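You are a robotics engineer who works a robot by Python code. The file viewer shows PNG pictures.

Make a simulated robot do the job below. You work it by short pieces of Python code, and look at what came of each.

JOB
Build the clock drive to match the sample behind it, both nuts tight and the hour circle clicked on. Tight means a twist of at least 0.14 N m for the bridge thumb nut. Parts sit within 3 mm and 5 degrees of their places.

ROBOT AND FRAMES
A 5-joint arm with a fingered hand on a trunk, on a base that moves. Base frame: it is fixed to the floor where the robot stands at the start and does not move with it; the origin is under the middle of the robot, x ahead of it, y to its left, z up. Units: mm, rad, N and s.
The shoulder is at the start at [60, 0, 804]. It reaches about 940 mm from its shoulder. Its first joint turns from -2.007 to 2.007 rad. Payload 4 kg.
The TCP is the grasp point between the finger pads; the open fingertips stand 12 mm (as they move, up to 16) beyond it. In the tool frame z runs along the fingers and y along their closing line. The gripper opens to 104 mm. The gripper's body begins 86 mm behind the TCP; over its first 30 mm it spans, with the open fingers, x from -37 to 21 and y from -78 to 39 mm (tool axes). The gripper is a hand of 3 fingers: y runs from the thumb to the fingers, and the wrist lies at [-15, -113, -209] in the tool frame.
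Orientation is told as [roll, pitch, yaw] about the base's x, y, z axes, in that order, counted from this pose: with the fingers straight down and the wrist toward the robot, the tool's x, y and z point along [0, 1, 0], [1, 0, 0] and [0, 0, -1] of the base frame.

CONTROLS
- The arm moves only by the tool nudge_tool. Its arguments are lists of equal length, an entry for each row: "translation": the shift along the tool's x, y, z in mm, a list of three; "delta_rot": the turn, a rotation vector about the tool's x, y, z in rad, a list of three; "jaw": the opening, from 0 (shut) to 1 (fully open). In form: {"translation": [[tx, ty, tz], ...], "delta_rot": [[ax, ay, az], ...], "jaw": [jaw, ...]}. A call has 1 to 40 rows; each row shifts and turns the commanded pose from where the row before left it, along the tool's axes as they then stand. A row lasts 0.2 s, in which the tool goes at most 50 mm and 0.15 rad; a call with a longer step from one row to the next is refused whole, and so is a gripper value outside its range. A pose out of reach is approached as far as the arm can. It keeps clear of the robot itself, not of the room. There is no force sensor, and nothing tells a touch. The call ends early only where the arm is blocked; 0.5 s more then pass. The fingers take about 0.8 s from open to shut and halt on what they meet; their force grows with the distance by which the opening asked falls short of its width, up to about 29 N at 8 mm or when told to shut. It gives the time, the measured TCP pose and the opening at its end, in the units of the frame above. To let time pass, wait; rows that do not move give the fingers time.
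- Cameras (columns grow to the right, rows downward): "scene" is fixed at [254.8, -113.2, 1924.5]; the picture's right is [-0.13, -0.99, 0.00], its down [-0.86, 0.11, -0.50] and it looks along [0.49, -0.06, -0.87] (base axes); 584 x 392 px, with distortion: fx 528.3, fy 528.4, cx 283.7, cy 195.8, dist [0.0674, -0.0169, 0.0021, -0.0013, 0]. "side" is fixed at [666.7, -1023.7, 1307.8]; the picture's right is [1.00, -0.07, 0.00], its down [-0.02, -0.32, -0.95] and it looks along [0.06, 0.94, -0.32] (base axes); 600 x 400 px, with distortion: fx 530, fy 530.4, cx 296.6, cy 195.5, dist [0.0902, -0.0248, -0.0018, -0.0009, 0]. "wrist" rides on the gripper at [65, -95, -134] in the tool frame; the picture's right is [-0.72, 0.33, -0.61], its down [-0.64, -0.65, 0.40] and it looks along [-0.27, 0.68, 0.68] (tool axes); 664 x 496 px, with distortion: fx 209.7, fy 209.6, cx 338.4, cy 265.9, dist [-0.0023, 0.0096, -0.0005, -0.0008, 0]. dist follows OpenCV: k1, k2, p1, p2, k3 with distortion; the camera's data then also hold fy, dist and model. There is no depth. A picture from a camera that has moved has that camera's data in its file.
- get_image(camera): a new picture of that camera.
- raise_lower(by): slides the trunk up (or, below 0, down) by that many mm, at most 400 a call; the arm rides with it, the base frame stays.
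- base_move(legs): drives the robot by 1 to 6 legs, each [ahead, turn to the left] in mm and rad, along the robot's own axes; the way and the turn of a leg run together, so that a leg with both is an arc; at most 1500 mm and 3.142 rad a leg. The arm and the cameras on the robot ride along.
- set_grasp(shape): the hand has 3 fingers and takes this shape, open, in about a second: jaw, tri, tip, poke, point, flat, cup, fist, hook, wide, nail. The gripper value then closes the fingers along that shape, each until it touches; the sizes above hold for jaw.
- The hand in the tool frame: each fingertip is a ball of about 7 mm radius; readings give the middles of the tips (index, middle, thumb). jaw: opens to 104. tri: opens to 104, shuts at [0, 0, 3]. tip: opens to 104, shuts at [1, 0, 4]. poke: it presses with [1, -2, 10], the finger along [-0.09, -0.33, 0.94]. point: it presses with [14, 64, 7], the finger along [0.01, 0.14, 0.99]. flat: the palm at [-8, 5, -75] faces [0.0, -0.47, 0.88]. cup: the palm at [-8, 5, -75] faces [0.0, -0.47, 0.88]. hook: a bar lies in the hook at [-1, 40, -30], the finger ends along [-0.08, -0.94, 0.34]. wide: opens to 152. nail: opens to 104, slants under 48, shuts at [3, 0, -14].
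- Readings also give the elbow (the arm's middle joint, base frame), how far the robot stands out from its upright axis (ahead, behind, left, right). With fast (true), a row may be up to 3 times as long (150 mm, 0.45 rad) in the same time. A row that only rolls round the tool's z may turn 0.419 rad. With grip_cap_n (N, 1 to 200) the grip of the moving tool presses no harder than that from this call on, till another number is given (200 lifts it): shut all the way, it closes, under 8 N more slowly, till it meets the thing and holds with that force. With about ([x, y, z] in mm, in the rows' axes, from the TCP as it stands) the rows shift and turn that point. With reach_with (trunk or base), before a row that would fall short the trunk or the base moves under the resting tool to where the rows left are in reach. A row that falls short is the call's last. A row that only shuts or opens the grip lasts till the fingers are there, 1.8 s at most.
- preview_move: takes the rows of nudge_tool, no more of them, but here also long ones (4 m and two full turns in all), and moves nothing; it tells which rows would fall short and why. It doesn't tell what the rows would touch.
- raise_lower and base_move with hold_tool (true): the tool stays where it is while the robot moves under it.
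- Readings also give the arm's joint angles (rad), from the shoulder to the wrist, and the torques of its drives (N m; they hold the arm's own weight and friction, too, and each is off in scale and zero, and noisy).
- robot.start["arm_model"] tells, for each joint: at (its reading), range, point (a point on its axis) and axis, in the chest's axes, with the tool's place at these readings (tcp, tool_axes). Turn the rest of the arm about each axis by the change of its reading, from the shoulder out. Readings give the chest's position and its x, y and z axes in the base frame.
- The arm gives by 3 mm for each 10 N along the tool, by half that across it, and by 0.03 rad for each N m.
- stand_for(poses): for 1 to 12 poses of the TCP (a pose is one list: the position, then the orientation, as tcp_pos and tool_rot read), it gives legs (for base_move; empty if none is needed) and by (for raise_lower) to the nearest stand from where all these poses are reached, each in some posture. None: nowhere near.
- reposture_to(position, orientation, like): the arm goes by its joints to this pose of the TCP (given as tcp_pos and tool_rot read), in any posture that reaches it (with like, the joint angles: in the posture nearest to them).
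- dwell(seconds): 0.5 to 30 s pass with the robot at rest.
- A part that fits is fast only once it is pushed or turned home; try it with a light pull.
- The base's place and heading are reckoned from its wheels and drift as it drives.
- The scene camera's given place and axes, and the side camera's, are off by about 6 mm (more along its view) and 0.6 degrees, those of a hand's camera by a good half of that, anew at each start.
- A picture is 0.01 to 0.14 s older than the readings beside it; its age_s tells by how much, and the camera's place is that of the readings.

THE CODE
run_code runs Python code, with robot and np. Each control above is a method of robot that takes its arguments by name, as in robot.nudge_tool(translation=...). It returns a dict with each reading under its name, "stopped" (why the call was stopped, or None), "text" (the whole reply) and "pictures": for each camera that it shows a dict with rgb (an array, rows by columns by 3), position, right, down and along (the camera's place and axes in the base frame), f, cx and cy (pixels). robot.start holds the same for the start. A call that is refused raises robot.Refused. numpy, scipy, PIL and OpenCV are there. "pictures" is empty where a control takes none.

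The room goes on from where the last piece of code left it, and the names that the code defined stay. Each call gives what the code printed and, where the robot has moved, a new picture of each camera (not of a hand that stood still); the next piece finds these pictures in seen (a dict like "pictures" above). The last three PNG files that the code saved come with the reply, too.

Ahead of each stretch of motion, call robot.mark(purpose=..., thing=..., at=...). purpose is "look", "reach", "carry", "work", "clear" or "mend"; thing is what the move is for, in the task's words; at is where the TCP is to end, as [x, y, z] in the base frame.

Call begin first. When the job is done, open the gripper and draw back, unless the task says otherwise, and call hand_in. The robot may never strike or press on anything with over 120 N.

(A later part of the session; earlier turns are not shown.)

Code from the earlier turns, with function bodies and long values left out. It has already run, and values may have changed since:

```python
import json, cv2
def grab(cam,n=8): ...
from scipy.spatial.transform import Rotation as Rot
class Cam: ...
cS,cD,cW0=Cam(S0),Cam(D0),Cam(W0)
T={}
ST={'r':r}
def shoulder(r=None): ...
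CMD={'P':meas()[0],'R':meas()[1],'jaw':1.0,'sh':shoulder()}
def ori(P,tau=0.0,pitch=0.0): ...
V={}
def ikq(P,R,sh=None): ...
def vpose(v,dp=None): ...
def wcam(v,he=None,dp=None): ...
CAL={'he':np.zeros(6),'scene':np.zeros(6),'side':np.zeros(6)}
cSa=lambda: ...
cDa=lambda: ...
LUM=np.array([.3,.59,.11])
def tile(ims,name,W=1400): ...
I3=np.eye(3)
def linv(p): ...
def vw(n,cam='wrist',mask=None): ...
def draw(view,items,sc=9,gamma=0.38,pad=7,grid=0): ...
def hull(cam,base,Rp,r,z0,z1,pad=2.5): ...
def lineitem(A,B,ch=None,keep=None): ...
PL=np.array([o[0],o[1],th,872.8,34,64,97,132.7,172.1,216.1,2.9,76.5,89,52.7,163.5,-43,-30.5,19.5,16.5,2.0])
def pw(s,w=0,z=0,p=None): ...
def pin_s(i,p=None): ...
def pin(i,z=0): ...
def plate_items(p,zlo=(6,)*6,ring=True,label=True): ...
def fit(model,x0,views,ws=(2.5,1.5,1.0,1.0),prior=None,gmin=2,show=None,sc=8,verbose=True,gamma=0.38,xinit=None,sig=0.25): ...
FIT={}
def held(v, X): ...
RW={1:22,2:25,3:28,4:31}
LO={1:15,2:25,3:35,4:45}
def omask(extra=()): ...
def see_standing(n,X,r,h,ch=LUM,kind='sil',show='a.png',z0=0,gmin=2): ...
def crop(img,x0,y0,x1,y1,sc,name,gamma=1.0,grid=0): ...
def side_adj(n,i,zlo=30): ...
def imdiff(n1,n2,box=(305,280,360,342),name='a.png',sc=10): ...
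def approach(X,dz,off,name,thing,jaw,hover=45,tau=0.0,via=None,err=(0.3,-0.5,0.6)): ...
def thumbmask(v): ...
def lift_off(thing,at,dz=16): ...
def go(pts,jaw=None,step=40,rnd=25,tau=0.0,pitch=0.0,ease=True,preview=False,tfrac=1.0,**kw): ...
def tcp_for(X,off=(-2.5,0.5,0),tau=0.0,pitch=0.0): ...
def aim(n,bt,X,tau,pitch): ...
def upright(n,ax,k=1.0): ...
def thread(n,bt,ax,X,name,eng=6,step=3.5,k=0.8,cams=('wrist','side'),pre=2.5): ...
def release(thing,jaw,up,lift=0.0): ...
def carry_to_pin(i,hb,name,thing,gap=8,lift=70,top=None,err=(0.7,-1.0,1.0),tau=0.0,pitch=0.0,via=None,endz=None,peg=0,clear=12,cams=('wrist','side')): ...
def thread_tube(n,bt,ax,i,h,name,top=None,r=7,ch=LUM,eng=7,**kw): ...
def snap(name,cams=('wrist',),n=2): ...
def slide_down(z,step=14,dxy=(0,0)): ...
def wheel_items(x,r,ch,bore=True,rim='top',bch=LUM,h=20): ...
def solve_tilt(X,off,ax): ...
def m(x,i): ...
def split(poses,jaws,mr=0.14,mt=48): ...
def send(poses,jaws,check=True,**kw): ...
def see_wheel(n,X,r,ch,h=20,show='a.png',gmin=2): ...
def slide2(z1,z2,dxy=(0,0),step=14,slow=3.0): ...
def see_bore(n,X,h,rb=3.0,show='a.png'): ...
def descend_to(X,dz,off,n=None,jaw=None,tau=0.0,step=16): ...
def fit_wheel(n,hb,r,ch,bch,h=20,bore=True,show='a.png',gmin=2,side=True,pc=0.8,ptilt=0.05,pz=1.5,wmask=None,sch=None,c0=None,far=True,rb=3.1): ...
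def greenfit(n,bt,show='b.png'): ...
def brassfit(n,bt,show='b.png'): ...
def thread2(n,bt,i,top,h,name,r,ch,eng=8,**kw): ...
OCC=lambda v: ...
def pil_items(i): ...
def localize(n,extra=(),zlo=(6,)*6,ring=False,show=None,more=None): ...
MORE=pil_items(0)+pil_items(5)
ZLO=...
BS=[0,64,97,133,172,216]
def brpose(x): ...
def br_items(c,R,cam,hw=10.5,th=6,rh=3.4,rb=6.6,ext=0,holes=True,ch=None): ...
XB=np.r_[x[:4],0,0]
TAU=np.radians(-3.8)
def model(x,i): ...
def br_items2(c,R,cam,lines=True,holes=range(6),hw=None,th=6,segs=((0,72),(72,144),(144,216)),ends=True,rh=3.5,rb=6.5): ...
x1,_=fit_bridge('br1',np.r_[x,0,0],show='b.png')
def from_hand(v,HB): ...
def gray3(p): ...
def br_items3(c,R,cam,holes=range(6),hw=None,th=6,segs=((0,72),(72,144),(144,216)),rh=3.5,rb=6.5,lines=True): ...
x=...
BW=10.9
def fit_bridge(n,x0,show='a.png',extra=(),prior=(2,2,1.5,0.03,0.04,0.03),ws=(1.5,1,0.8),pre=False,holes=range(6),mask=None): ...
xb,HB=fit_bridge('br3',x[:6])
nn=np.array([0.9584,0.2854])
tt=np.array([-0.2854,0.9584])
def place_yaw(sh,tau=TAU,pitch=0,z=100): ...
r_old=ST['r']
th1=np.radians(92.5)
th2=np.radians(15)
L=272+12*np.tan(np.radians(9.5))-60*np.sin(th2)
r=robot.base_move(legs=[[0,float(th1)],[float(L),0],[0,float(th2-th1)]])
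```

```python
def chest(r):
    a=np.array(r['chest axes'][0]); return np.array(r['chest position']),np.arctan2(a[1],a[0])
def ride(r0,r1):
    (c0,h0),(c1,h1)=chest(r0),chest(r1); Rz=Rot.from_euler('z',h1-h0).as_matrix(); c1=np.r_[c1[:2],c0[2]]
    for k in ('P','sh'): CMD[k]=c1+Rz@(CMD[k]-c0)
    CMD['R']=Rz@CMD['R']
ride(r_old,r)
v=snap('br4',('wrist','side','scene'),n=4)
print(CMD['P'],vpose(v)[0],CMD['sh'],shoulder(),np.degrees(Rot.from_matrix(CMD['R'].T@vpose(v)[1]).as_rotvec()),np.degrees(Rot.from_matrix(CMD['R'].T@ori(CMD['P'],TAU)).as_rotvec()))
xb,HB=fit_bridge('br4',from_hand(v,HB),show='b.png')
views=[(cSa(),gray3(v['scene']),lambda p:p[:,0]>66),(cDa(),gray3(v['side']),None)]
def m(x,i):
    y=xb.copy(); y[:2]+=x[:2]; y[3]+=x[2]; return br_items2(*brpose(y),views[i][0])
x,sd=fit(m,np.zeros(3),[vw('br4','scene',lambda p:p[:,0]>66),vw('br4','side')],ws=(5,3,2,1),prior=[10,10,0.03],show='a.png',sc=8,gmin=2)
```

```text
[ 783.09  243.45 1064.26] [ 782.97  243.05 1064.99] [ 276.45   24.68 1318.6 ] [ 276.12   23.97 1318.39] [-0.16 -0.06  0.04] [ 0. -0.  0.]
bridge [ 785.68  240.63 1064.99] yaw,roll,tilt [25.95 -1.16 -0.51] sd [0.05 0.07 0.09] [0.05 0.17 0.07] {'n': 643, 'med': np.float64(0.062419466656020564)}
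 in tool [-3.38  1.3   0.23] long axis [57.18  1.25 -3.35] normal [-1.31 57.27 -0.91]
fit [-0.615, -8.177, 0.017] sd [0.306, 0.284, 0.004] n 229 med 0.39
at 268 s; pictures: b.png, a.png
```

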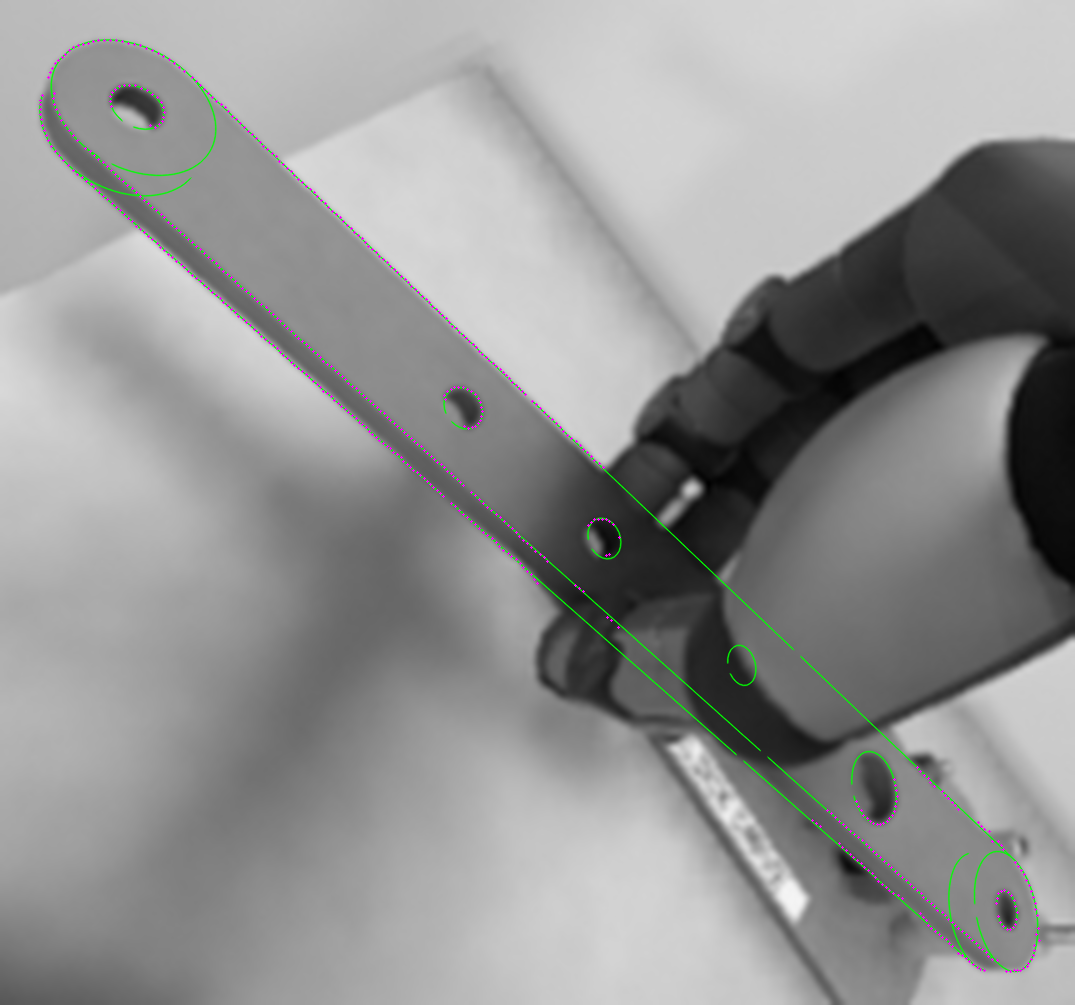

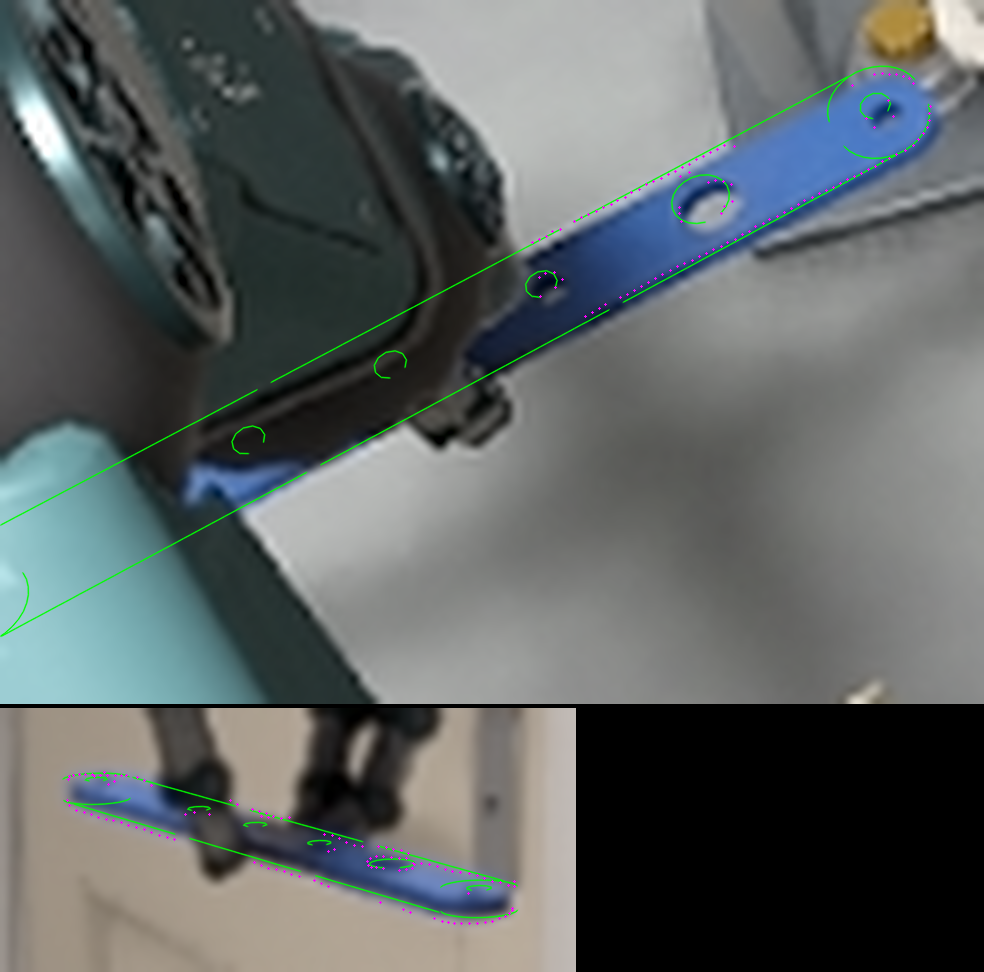

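```python
G=tcp_for(pw(108,0,122)+[1,9,0],HB[0],TAU)
robot.mark(purpose='carry',thing='bridge',at=(G-[0,0,46]).round().tolist())
go([np.r_[G[:2]+0.3*(CMD['P']-G)[:2],1055],G+[0,0,12],G],step=36,rnd=60,tau=TAU)
v=snap('br5',('wrist','side','scene'),n=4)
xb,HB=fit_bridge('br5',from_hand(v,HB),show='b.png')
p=PL.copy(); p[:2]+=[1,9]
cam=wcam(v)
it=[(pw(pin_s(i),0,0,p),I3,8,0,70,'sides+top',None) for i in (0,5)]+plate_items(p,ZLO,False)
tile([draw(vw('br5'),it,sc=5,pad=20)],'a.png')
```

```text
t 270.6 tcp [987.4 120.5 994.7] err [1.12 0.22 0.78] rot err(deg) [-0.3 -0.1 -0.2] w 16.3 stop None
bridge [989.93 117.07 994.59] yaw,roll,tilt [10.63 -0.49  0.15] sd [0.06 0.06 0.09] [0.05 0.18 0.06] {'n': 628, 'med': np.float64(0.05888938555432349)}
 in tool [-3.4   1.7   0.26] long axis [57.13  1.35 -4.07] normal [-1.37 57.28 -0.13]
at 271 s; pictures: scene, wrist, side, b.png, a.png
```

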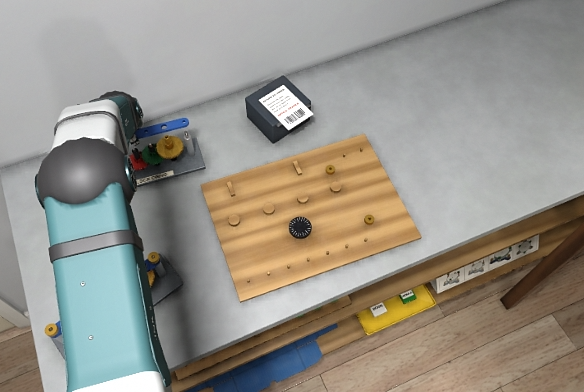

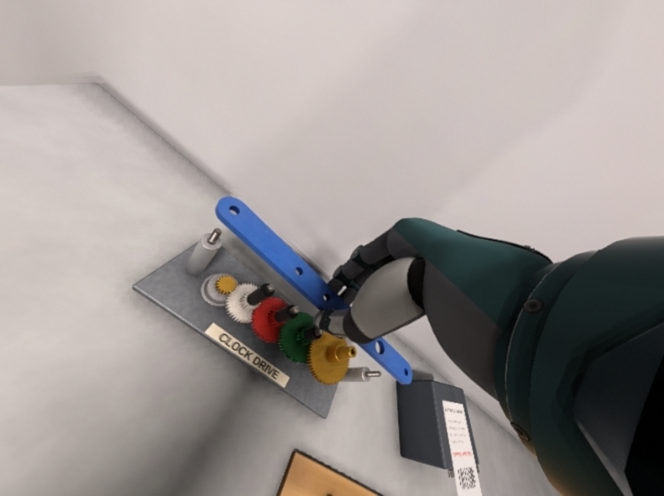

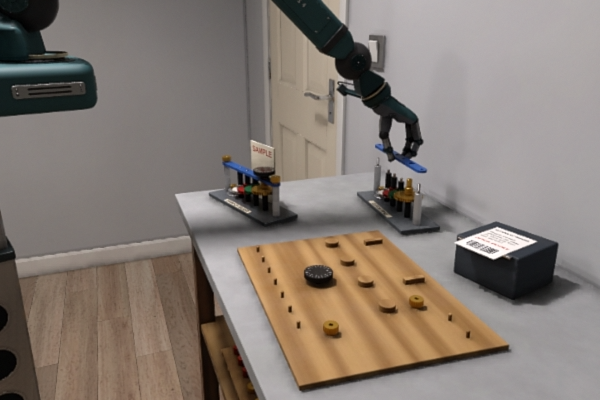

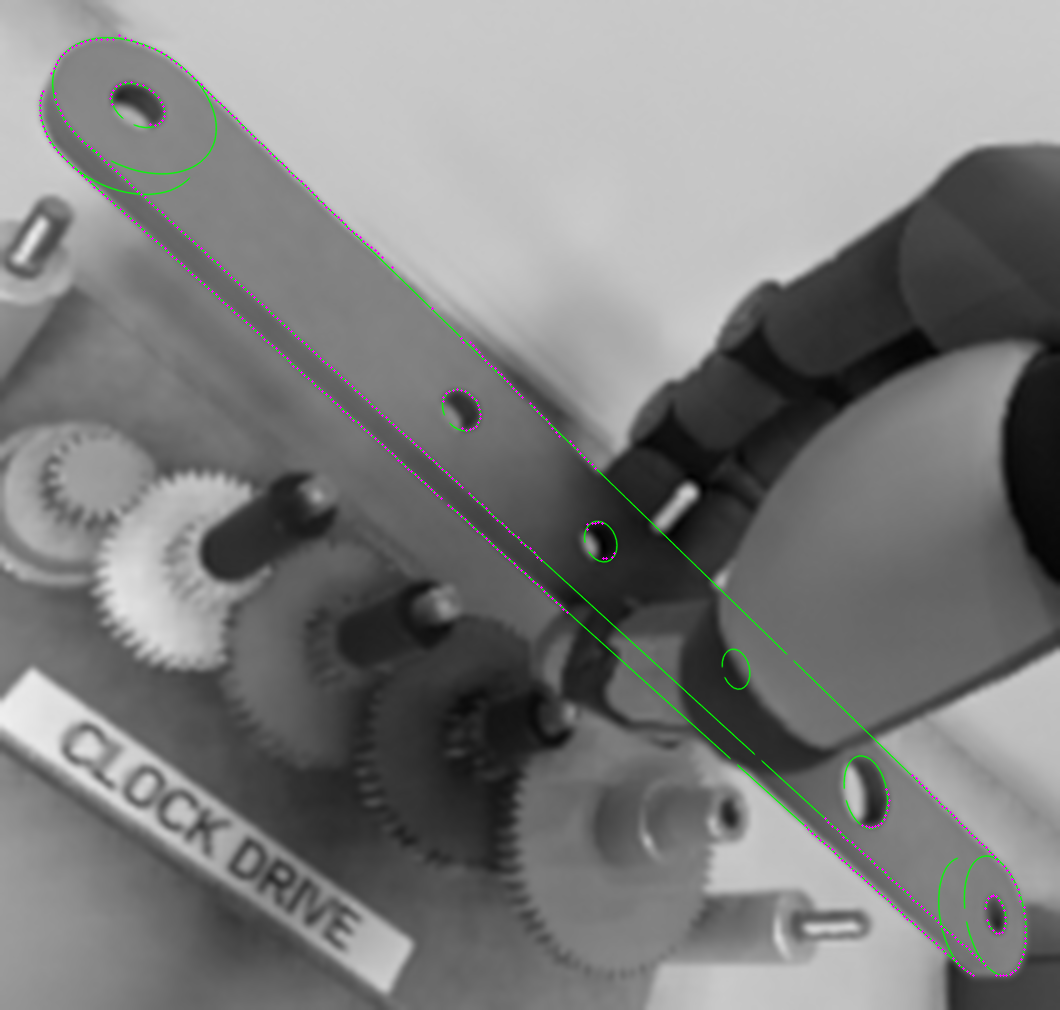

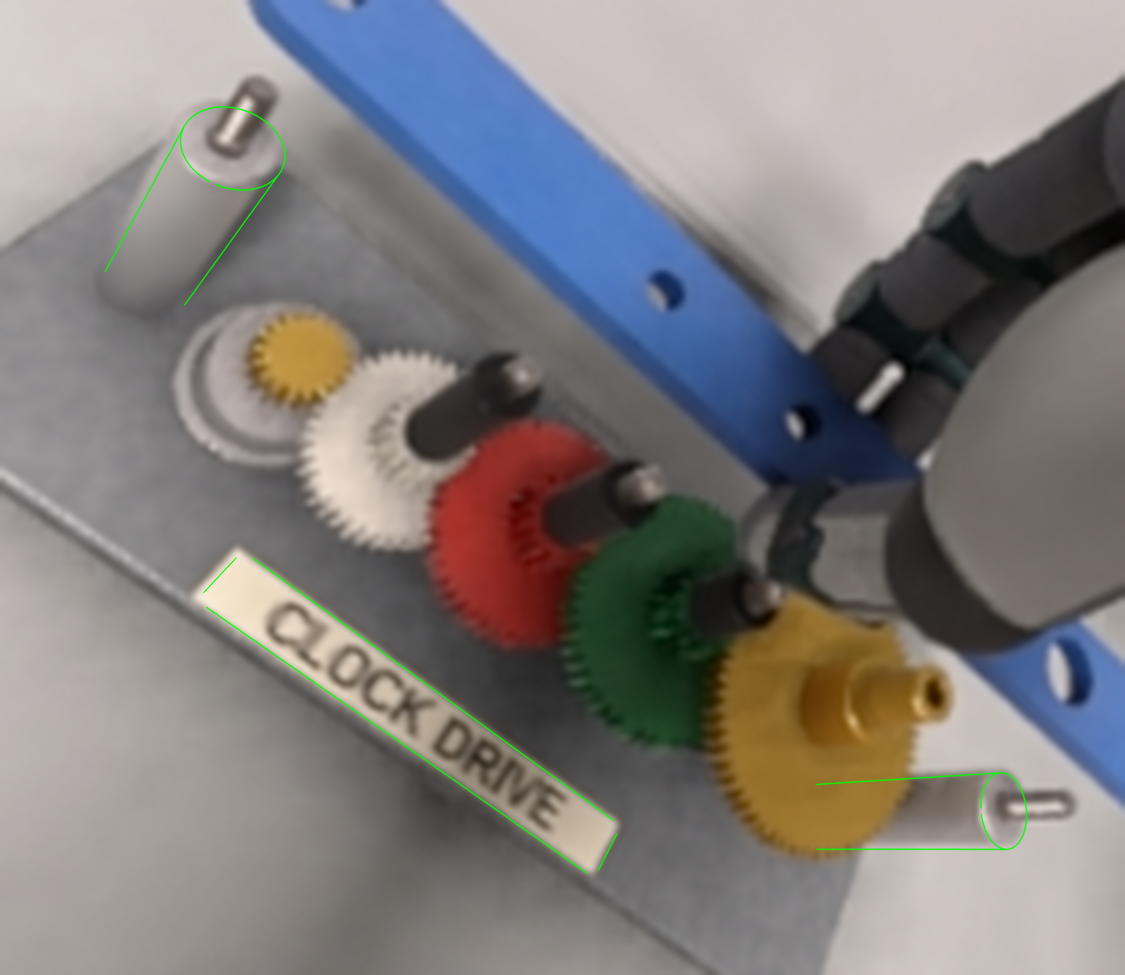

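```python
def asm_items(p,studs=(0,5),sp=(1,2,3),hub=True,pil=(0,5)):
    b=lambda i: pw(pin_s(i),0,0,p); it=plate_items(p,[200]*6,False)
    for i in pil: it+=[(b(i),I3,8,3 if i==0 else 30,68,'sides',None)]
    for i in studs: it+=[(b(i),I3,3,72,87.5,'sides',LUM)]
    for i in sp: it+=[(b(i),I3,7,{1:37,2:47,3:57}[i],69,'sides',LUM)]
    if hub: it+=[(b(4),I3,6,71,88,'sides+topfar',None),(b(4),I3,3.2,71,88,'top',LUM)]
    return it
def bridge_hull(v,xb,pad=1.5):
    c,R=brpose(xb); q=np.array([c+R@[w*(BW+pad),s*(119+pad),z] for w in(-1,1) for s in(-1,1) for z in(pad,-6-pad)])
    return cv2.convexHull(wcam(v).proj(q).astype(np.float32)).reshape(-1,2)
def fit_plate(n,p0,extra=(),prior=(3,3,0.02,0.5),show='a.png',ws=(2.5,1.5,1,0.8),**kw):
    v=V[n]; mk=lambda x:np.r_[x,PL[4:]]
    x,sd=fit(lambda x,i:asm_items(mk(x),**kw),p0[:4],[(wcam(v),gray3(v['wrist']),omask(extra))],ws=ws,prior=list(prior),gmin=1.5,verbose=False,show=show,sc=5)
    print(n,'plate',x[:2],np.degrees(x[2]).round(2),x[3].round(2),'centre',pw(108,0,0,mk(x)),'sd',sd*[1,1,57.3,1],FIT); return mk(x)
localize('k0',OCC(V['k0']),zlo=ZLO)
p_old=fit_plate('k0',PL,[hull(wcam(V['k0']),pin(4),I3,RW[4],LO[4],LO[4]+8,pad=0.5)[:0] if False else hull(wcam(V['k0']),pin(4),I3,1,0,1)],show='b.png',hub=False)
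p_new=fit_plate('br5',p,[bridge_hull(V['br5'],xb)])
print(PL[:4],np.degrees(PL[2]),pw(108))
```

```text
loc k0 [ 0.24 -0.13 -0.3 ] [-0.01 -0.01  0.01] sd [0.1  0.12 0.22] {'n': 299, 'med': np.float64(0.09668355789195858)} err [  4.85 -35.28   0.88]
k0 plate [967.92 214.32] 10.25 872.35 centre [987.14 108.05 872.35] sd [0.08 0.06 0.04 0.2 ] {'n': 390, 'med': np.float64(0.11172745501072337)}
br5 plate [968.4  224.71] 10.47 872.07 centre [988.03 118.51 872.07] sd [0.09 0.06 0.04 0.2 ] {'n': 372, 'med': np.float64(0.14155243386326974)}
[968.03 214.5    0.18 871.92] 10.248554403691754 [987.25 108.22 871.92]
at 271 s; pictures: b.png, a.png
```

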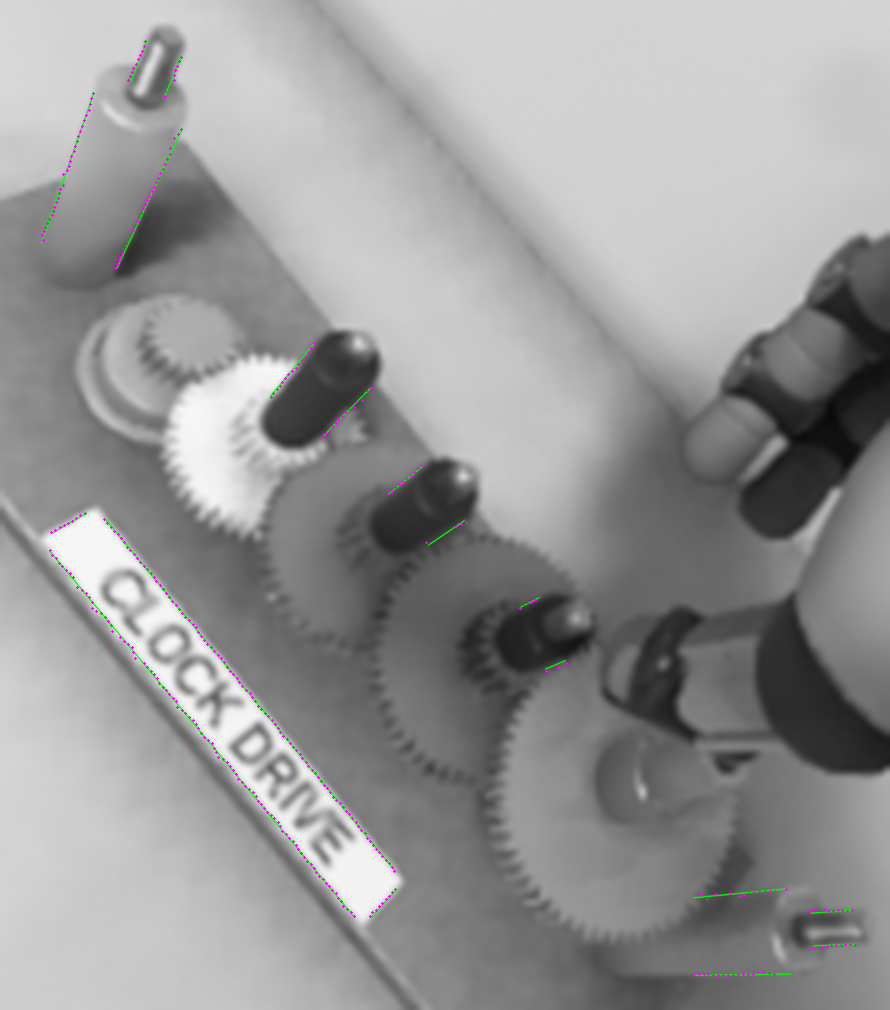

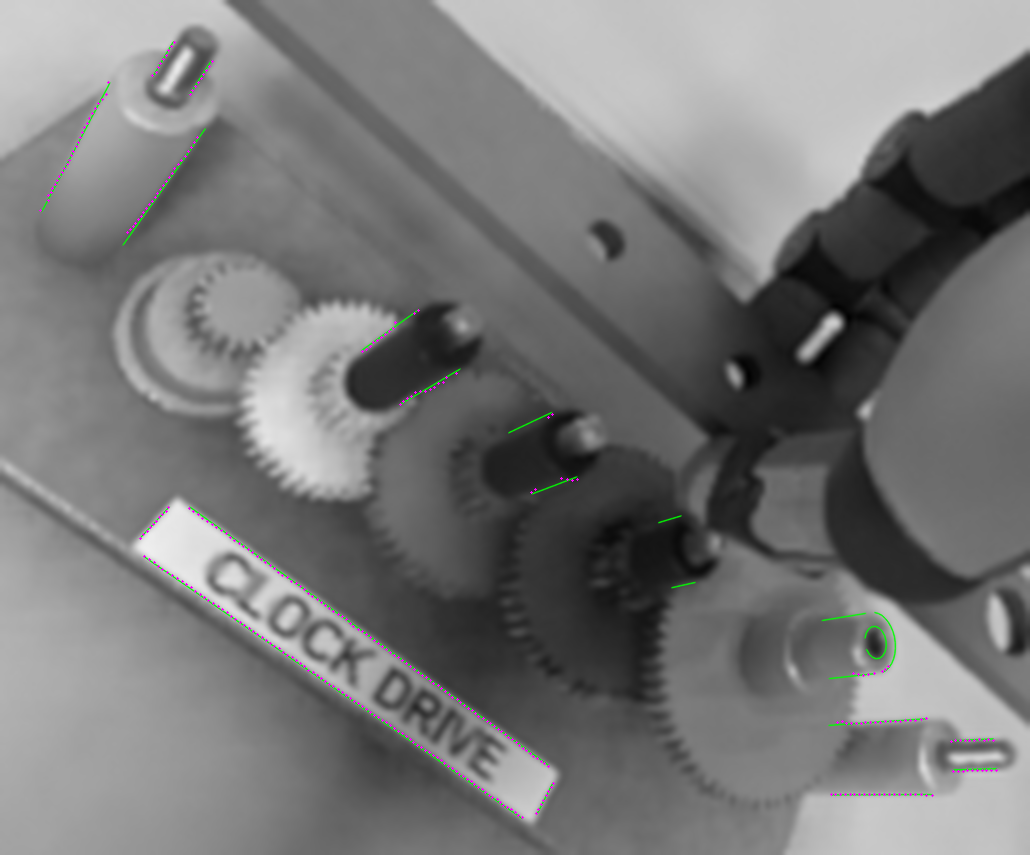

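```python
def reframe(pa,pb):
    global PL,MORE,cS,cD
    ca,cb=pw(108,0,0,pa),pw(108,0,0,pb); cb[2]=ca[2]; Rz=Rot.from_euler('z',pb[2]-pa[2]).as_matrix(); f=lambda X:cb+Rz@(np.array(X,float)-ca)
    p0=f(pin(0)); PL=PL.copy(); PL[:2]=p0[:2]; PL[2]+=pb[2]-pa[2]
    for k in T: T[k]=f(T[k])
    MORE=[(f(m[0]),)+m[1:] for m in MORE]
    s,d=cSa(),cDa(); cS=Cam(C=f(s.C),R=s.R@Rz.T,K=s.K,dist=s.dist); cD=Cam(C=f(d.C),R=d.R@Rz.T,K=d.K,dist=d.dist); CAL['scene']=np.zeros(6); CAL['side']=np.zeros(6)
reframe(p_old,p_new); print(PL[:4],pw(108))
def br_err(n,xb,p=None):
    c,R=brpose(xb); p=PL if p is None else p; th=p[2]; w=np.array([np.cos(th),np.sin(th),0]); s=np.array([np.sin(th),-np.cos(th),0])
    for i in (0,4,5):
        e=c+R@[0,108-BS[i],-6]-pw(BS[i],0,0,p); print(' hole',i,'w %.2f s %.2f z %.2f'%(e@w,e@s,e[2]))
br_err('br5',xb,p_new)
TAU=np.radians(-3.72)
G=aim('br5',HB[0],pw(108,0,99,p_new),TAU,0)
go([G+[0,0,9],G],step=10,rnd=5,tau=TAU)
v=snap('br6',('wrist','side'),n=4)
xb,HB=fit_bridge('br6',from_hand(v,HB),show='b.png')
p6=fit_plate('br6',PL,[bridge_hull(v,xb)],ws=(1.5,1,0.8),prior=(1,1,0.004,0.5))
br_err('br6',xb,p6)
```

```text
[968.51 224.88   0.18 871.92] [988.13 118.68 871.92]
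 hole 0 w 1.35 s 1.75 z 116.81
 hole 4 w 1.84 s 1.74 z 116.35
 hole 5 w 1.96 s 1.74 z 116.24
t 272.0 tcp [986.8 121.  971.6] err [ 2.42 -0.71  1.19] rot err(deg) [-0.41 -0.23 -0.11] w 16.3 stop None
bridge [988.55 117.57 971.2 ] yaw,roll,tilt [10.65 -0.47  0.12] sd [0.06 0.07 0.09] [0.05 0.17 0.06] {'n': 615, 'med': np.float64(0.07654696102335964)}
 in tool [-3.4   1.72  0.31] long axis [57.14  1.35 -4.04] normal [-1.35 57.28  0.05]
br6 plate [969.35 224.82] 10.44 872.53 centre [988.92 118.61 872.53] sd [0.09 0.05 0.04 0.19] {'n': 353, 'med': np.float64(0.16176977646934143)}
 hole 0 w -0.90 s 0.94 z 92.90
 hole 4 w -0.26 s 0.94 z 92.54
 hole 5 w -0.10 s 0.94 z 92.44
at 272 s; pictures: scene, wrist, side, b.png, a.png
```

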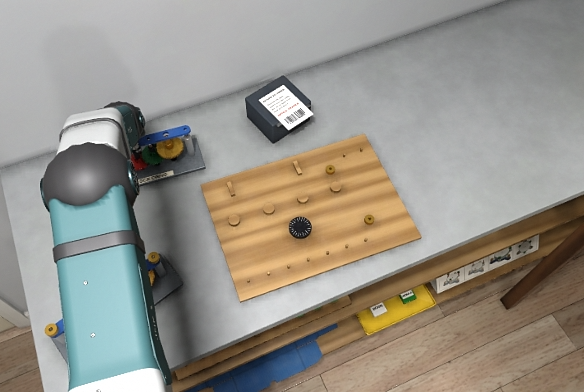

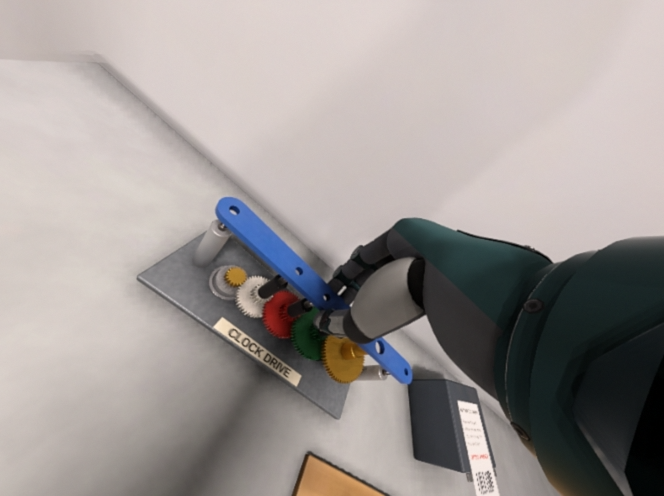

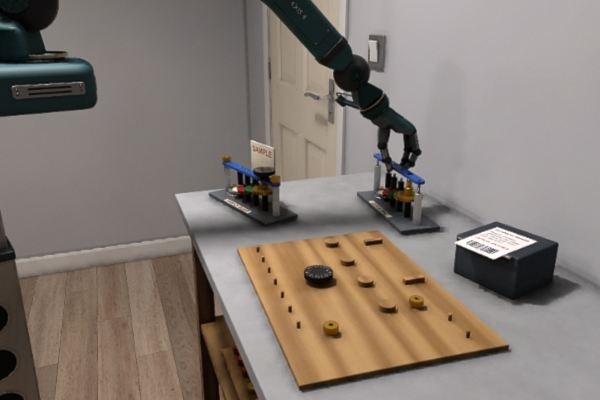

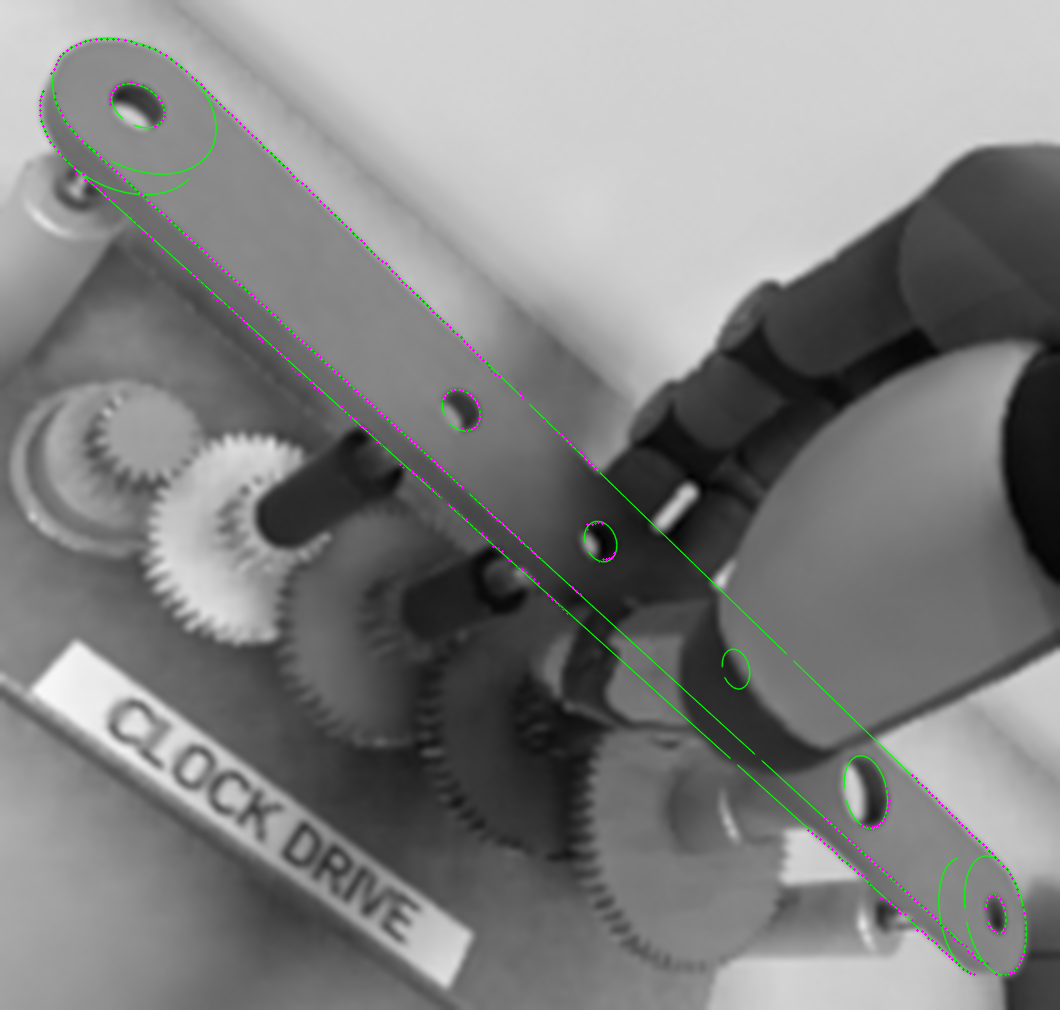

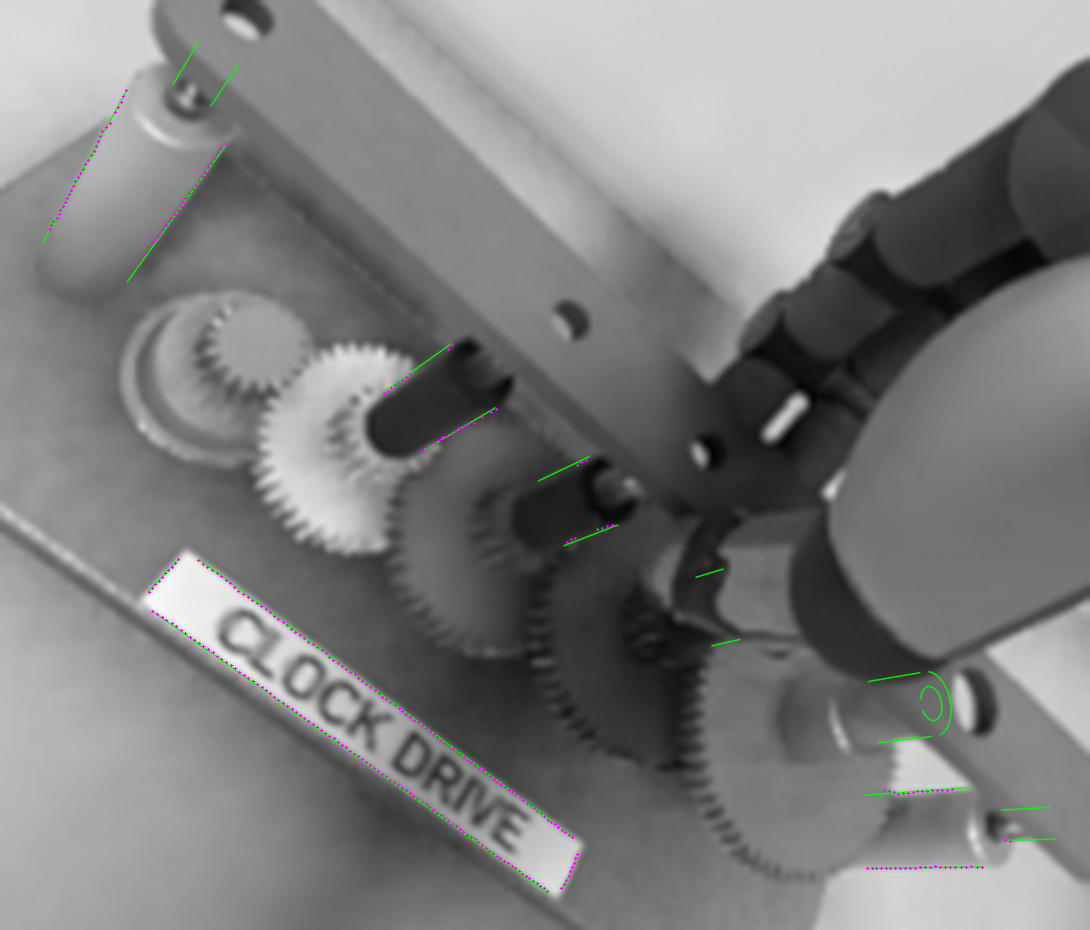

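```python
th=PL[2]; wv=np.array([np.cos(th),np.sin(th),0]); sv=np.array([np.sin(th),-np.cos(th),0])
A=CMD['P']+0.35*wv-0.95*sv; TAU=np.radians(-3.62)
ps=[A+[0,0,-z] for z in (0.8,2.2,4,6,8,9.5)]
send([(q,ori(q,TAU)) for q in ps],[0.0]*len(ps)); CMD['tau']=TAU
v=snap('br7',('wrist','side'),n=4)
xb,HB7=fit_bridge('br7',from_hand(v,HB),show='b.png')
p7=fit_plate('br7',p6,[bridge_hull(v,xb)],ws=(1.5,1,0.8),prior=(1,1,0.004,0.5),studs=(),hub=False,show=None)
br_err('br7',xb,p7); print(v['r']['fingertips'],v['r']['joint torques'],V['br6']['r']['joint torques'])
tile([crop(V[n]['side']['avg'],365,140,435,215,9,None,0.6,10) for n in ('br6','br7')],'a.png')
```

```text
t 273.6 tcp [984.4 122.5 962.3] err [-0.15 -0.21  1.39] rot err(deg) [-0.06 -0.1  -0.09] w 16.3 stop None
bridge [988.04 119.4  960.82] yaw,roll,tilt [10.28  3.41  0.3 ] sd [0.15 0.15 0.21] [0.1  0.5  0.15] {'n': 208, 'med': np.float64(0.29546624486975637)}
 in tool [-3.46  2.22  1.38] long axis [57.13  1.58 -4.  ] normal [-1.32 57.16  3.66]
br7 plate [968.47 224.78] 10.48 872.2 centre [988.11 118.58 872.2 ] sd [0.09 0.05 0.04 0.18] {'n': 341, 'med': np.float64(0.15329496061765563)}
 hole 0 w 0.10 s -0.85 z 83.19
 hole 4 w -0.49 s -0.85 z 82.30
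 hole 5 w -0.64 s -0.85 z 82.07
[[6.5, 16.0, 3.9], [-11.1, 16.3, 4.1], [0.5, -15.1, 2.4]] [-1.98, -22.58, 0.28, -6.33, -0.03, -0.68, 0.16] [-0.28, -22.44, 0.38, -6.73, -0.06, -0.93, 0.05]
at 274 s; pictures: scene, wrist, side, b.png, a.png
```

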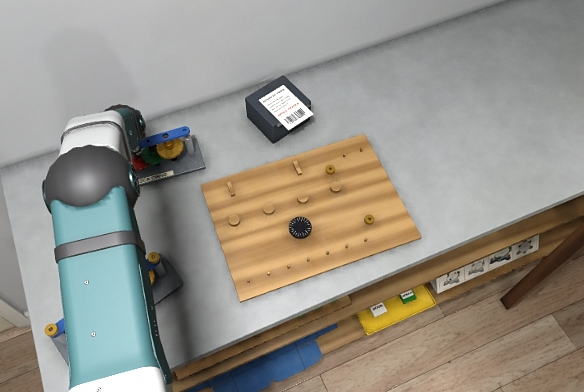

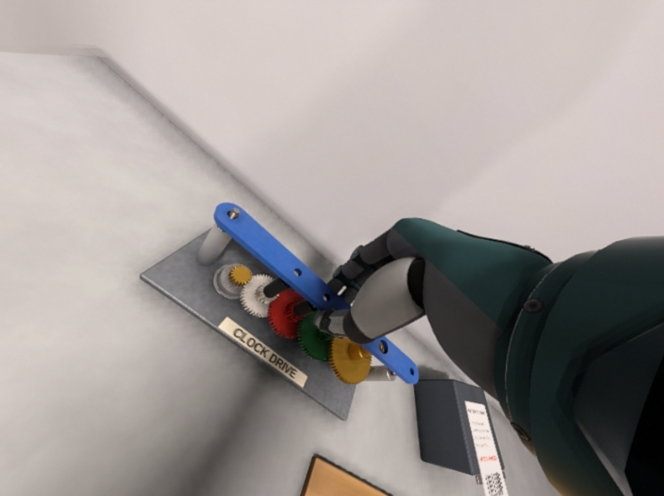

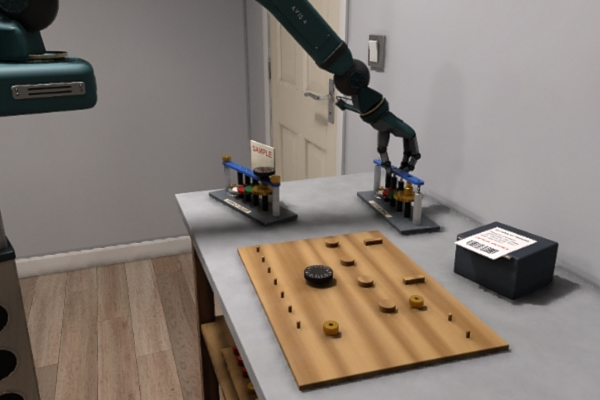

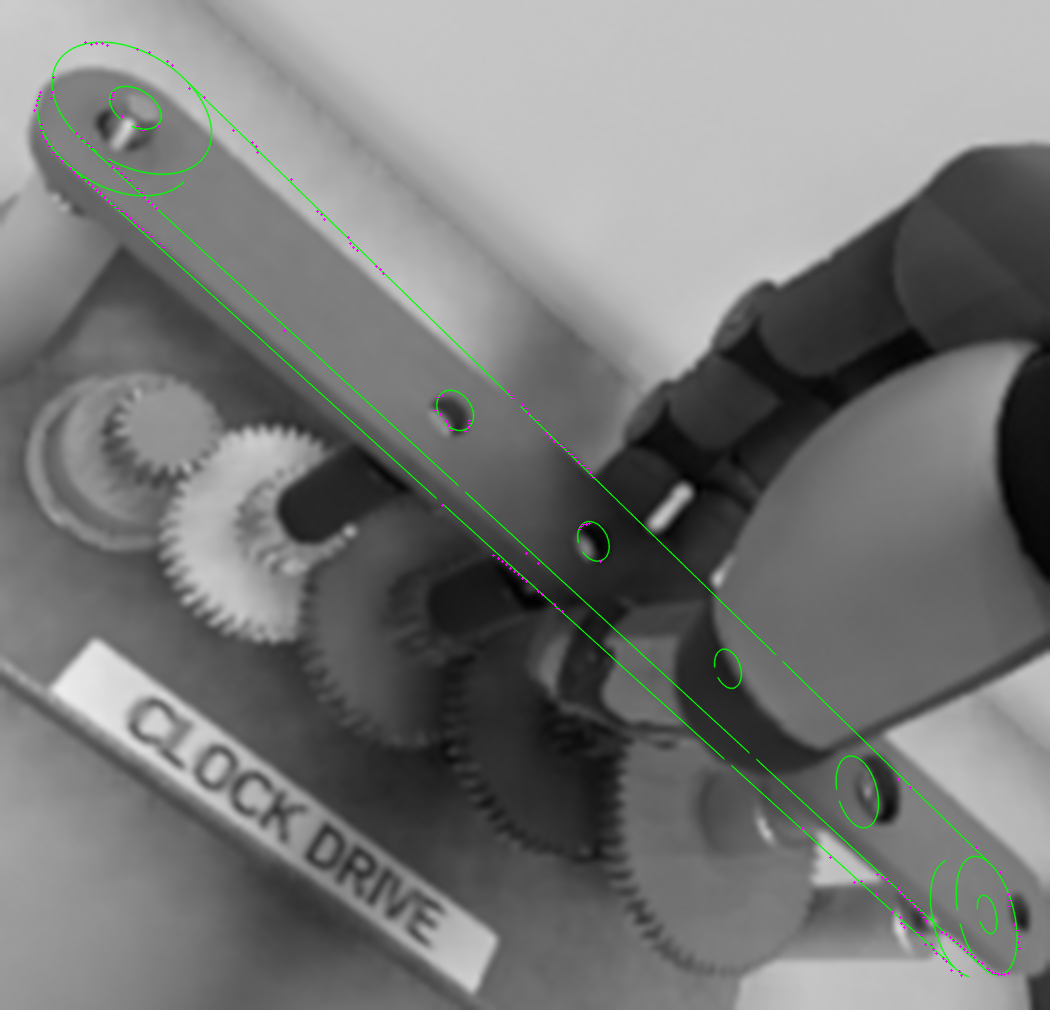

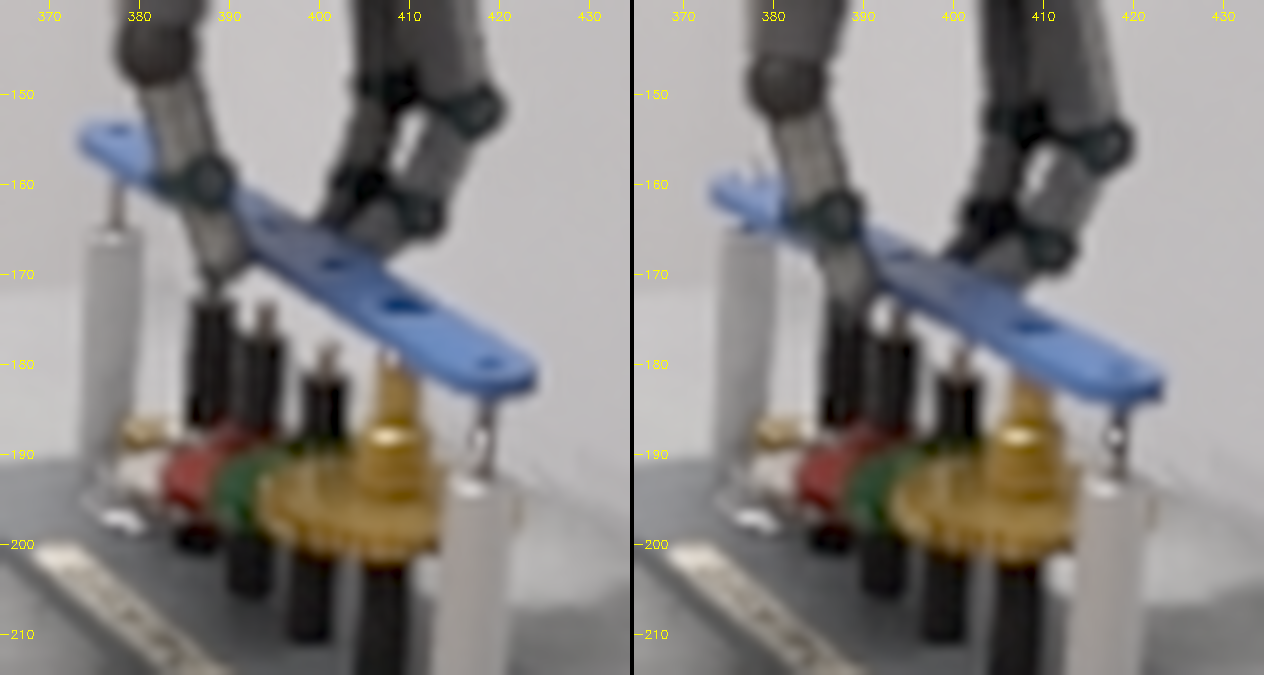

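```python
v=V['br7']; v['wrist']=grab('wrist',10); v['side']=grab('side',12); v['scene']=grab('scene',12)
x0=from_hand(v,HB); x0[5]=np.radians(-3)
xb,HB7=fit_bridge('br7',x0,show='b.png',pre=True,holes=(1,2,4,5))
p7=fit_plate('br7',p6,[bridge_hull(v,xb)],ws=(1.5,1,0.8),prior=(1,1,0.004,0.5),studs=(),hub=False,show=None)
br_err('br7',xb,p7)
tile([crop(v['wrist']['avg'],355,330,425,395,12,None,0.6,10),crop(v['scene']['avg'],140,120,200,160,12,None,0.7,10)],'a.png',W=1600)
```

```text
bridge [987.72 119.3  962.01] yaw,roll,tilt [10.46  0.11 -3.15] sd [0.06 0.07 0.09] [0.05 0.17 0.07] {'n': 611, 'med': np.float64(0.06297409333489856)}
 in tool [-3.57  1.89  0.2 ] long axis [57.28  1.39 -0.56] normal [-1.39 57.28  0.37]
br7 plate [968.46 224.79] 10.47 872.24 centre [988.09 118.59 872.24] sd [0.09 0.05 0.04 0.18] {'n': 337, 'med': np.float64(0.1550800743378276)}
 hole 0 w -0.21 s -0.28 z 77.85
 hole 4 w -0.26 s -0.53 z 87.29
 hole 5 w -0.28 s -0.60 z 89.71
at 274 s; pictures: b.png, a.png
```

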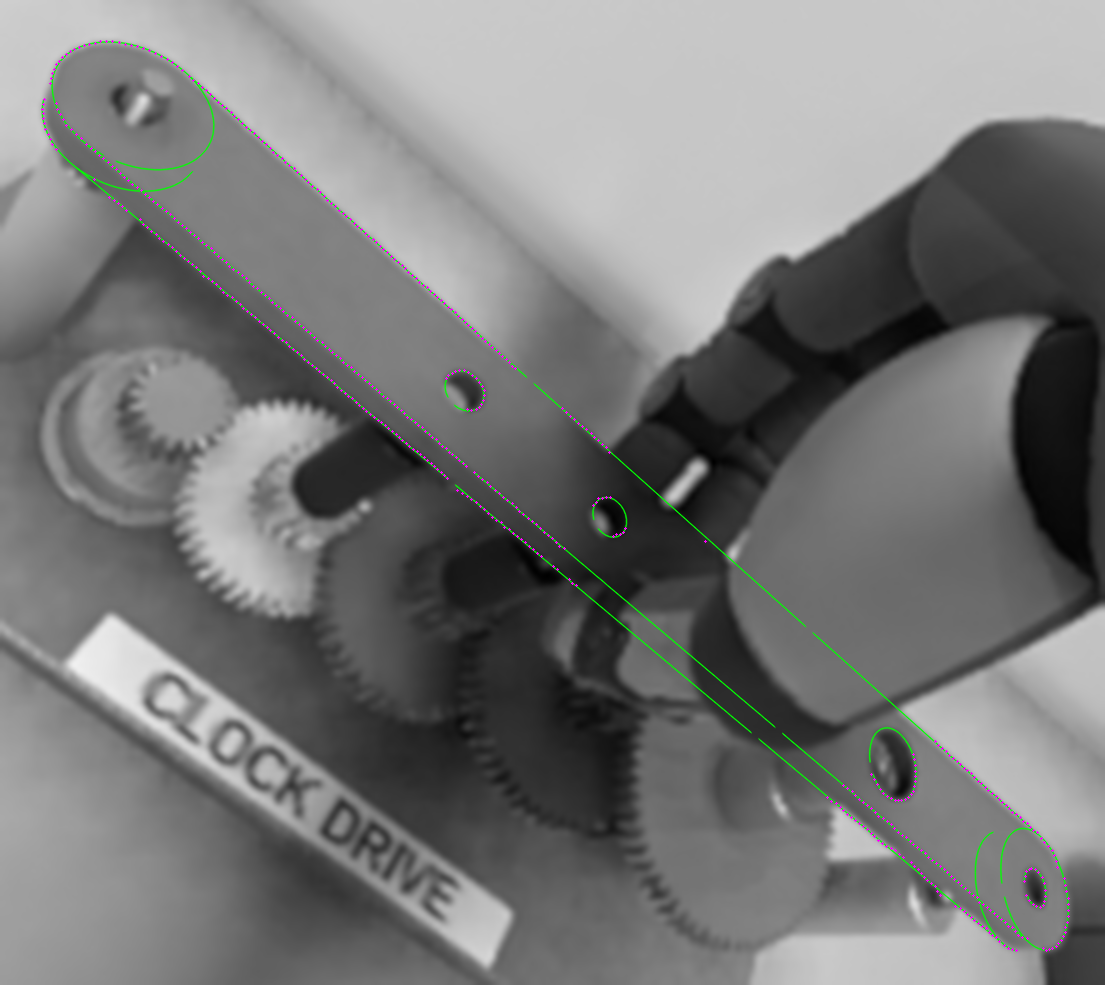

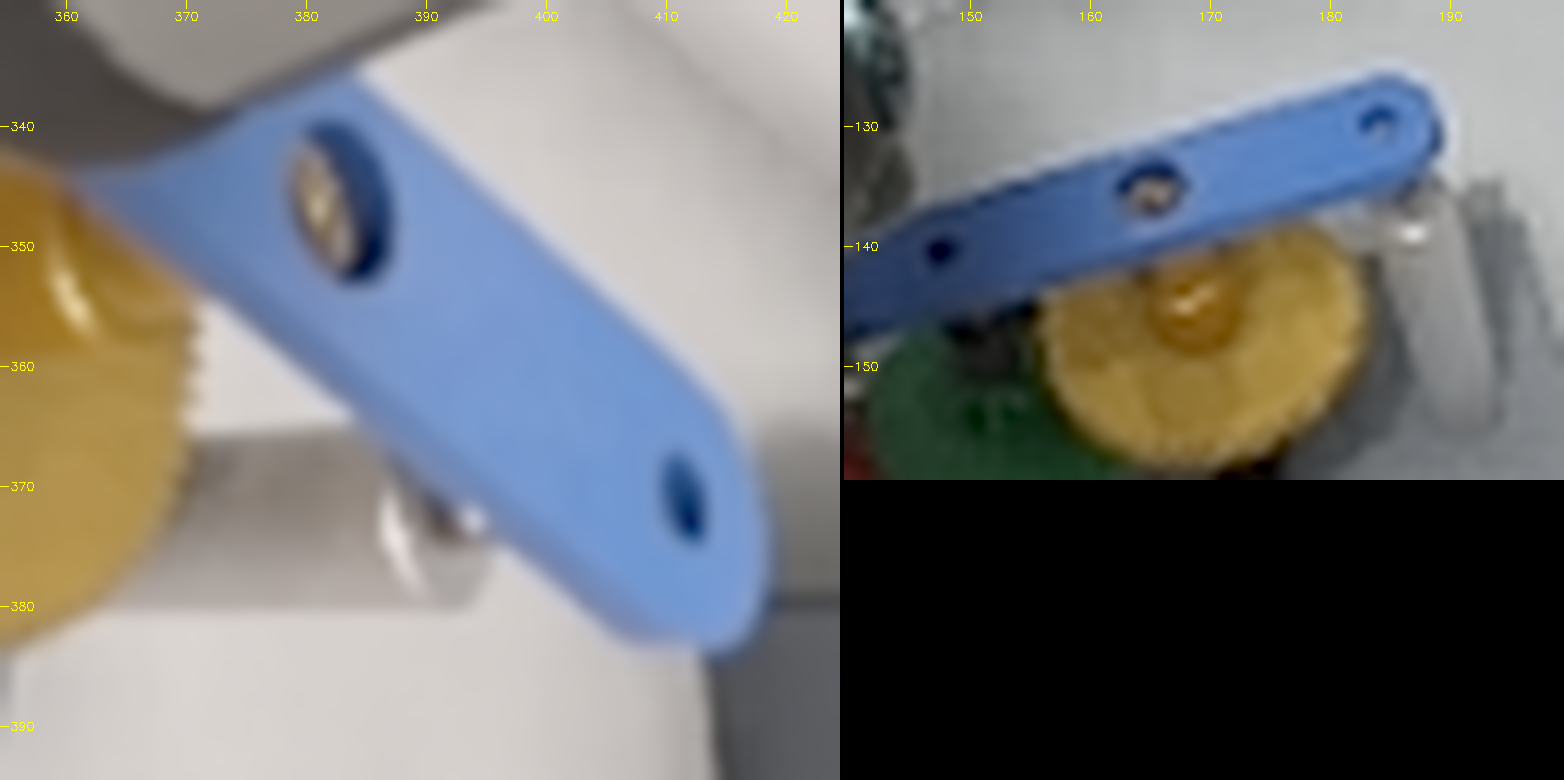

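```python
A=CMD['P']+0.35*wv+0.85*sv
ps=[A+[0,0,z] for z in (0.5,0.5,-0.8,-2.2,-3.2)]
send([(q,ori(q,TAU)) for q in ps],[0.0]*len(ps))
v=snap('br8',('wrist','side'),n=6)
xb,HB8=fit_bridge('br8',from_hand(v,HB7),show='b.png',pre=True,holes=(1,2,4,5))
p8=fit_plate('br8',p7,[bridge_hull(v,xb)],ws=(1.5,1,0.8),prior=(1,1,0.004,0.5),studs=(),hub=False,show=None)
br_err('br8',xb,p8); print(v['r']['fingertips'],v['r']['joint torques'])
tile([crop(V[n]['side']['avg'],365,140,435,215,9,None,0.6,10) for n in ('br7','br8')],'a.png')
```

```text
t 274.9 tcp [985.9 121.9 958. ] err [ 0.85 -0.04  0.29] rot err(deg) [-0.01 -0.1  -0.1 ] w 16.3 stop None
bridge [988.9  118.46 958.12] yaw,roll,tilt [10.58  0.32 -0.62] sd [0.08 0.08 0.11] [0.05 0.17 0.07] {'n': 578, 'med': np.float64(0.07289660305366367)}
 in tool [-3.46  1.92  0.39] long axis [57.2   1.21 -3.16] normal [-1.18 57.28  0.43]
br8 plate [968.77 224.61] 10.46 872.64 centre [988.37 118.4  872.64] sd [0.09 0.06 0.04 0.18] {'n': 336, 'med': np.float64(0.1587882940357161)}
 hole 0 w 0.27 s 0.11 z 78.31
 hole 4 w 0.64 s 0.09 z 80.17
 hole 5 w 0.73 s 0.09 z 80.64
[[6.5, 16.0, 3.9], [-11.1, 16.3, 4.1], [0.5, -15.1, 2.4]] [0.14, -22.8, 0.17, -7.37, -0.07, -0.78, 0.03]
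at 275 s; pictures: scene, wrist, side, b.png, a.png
```

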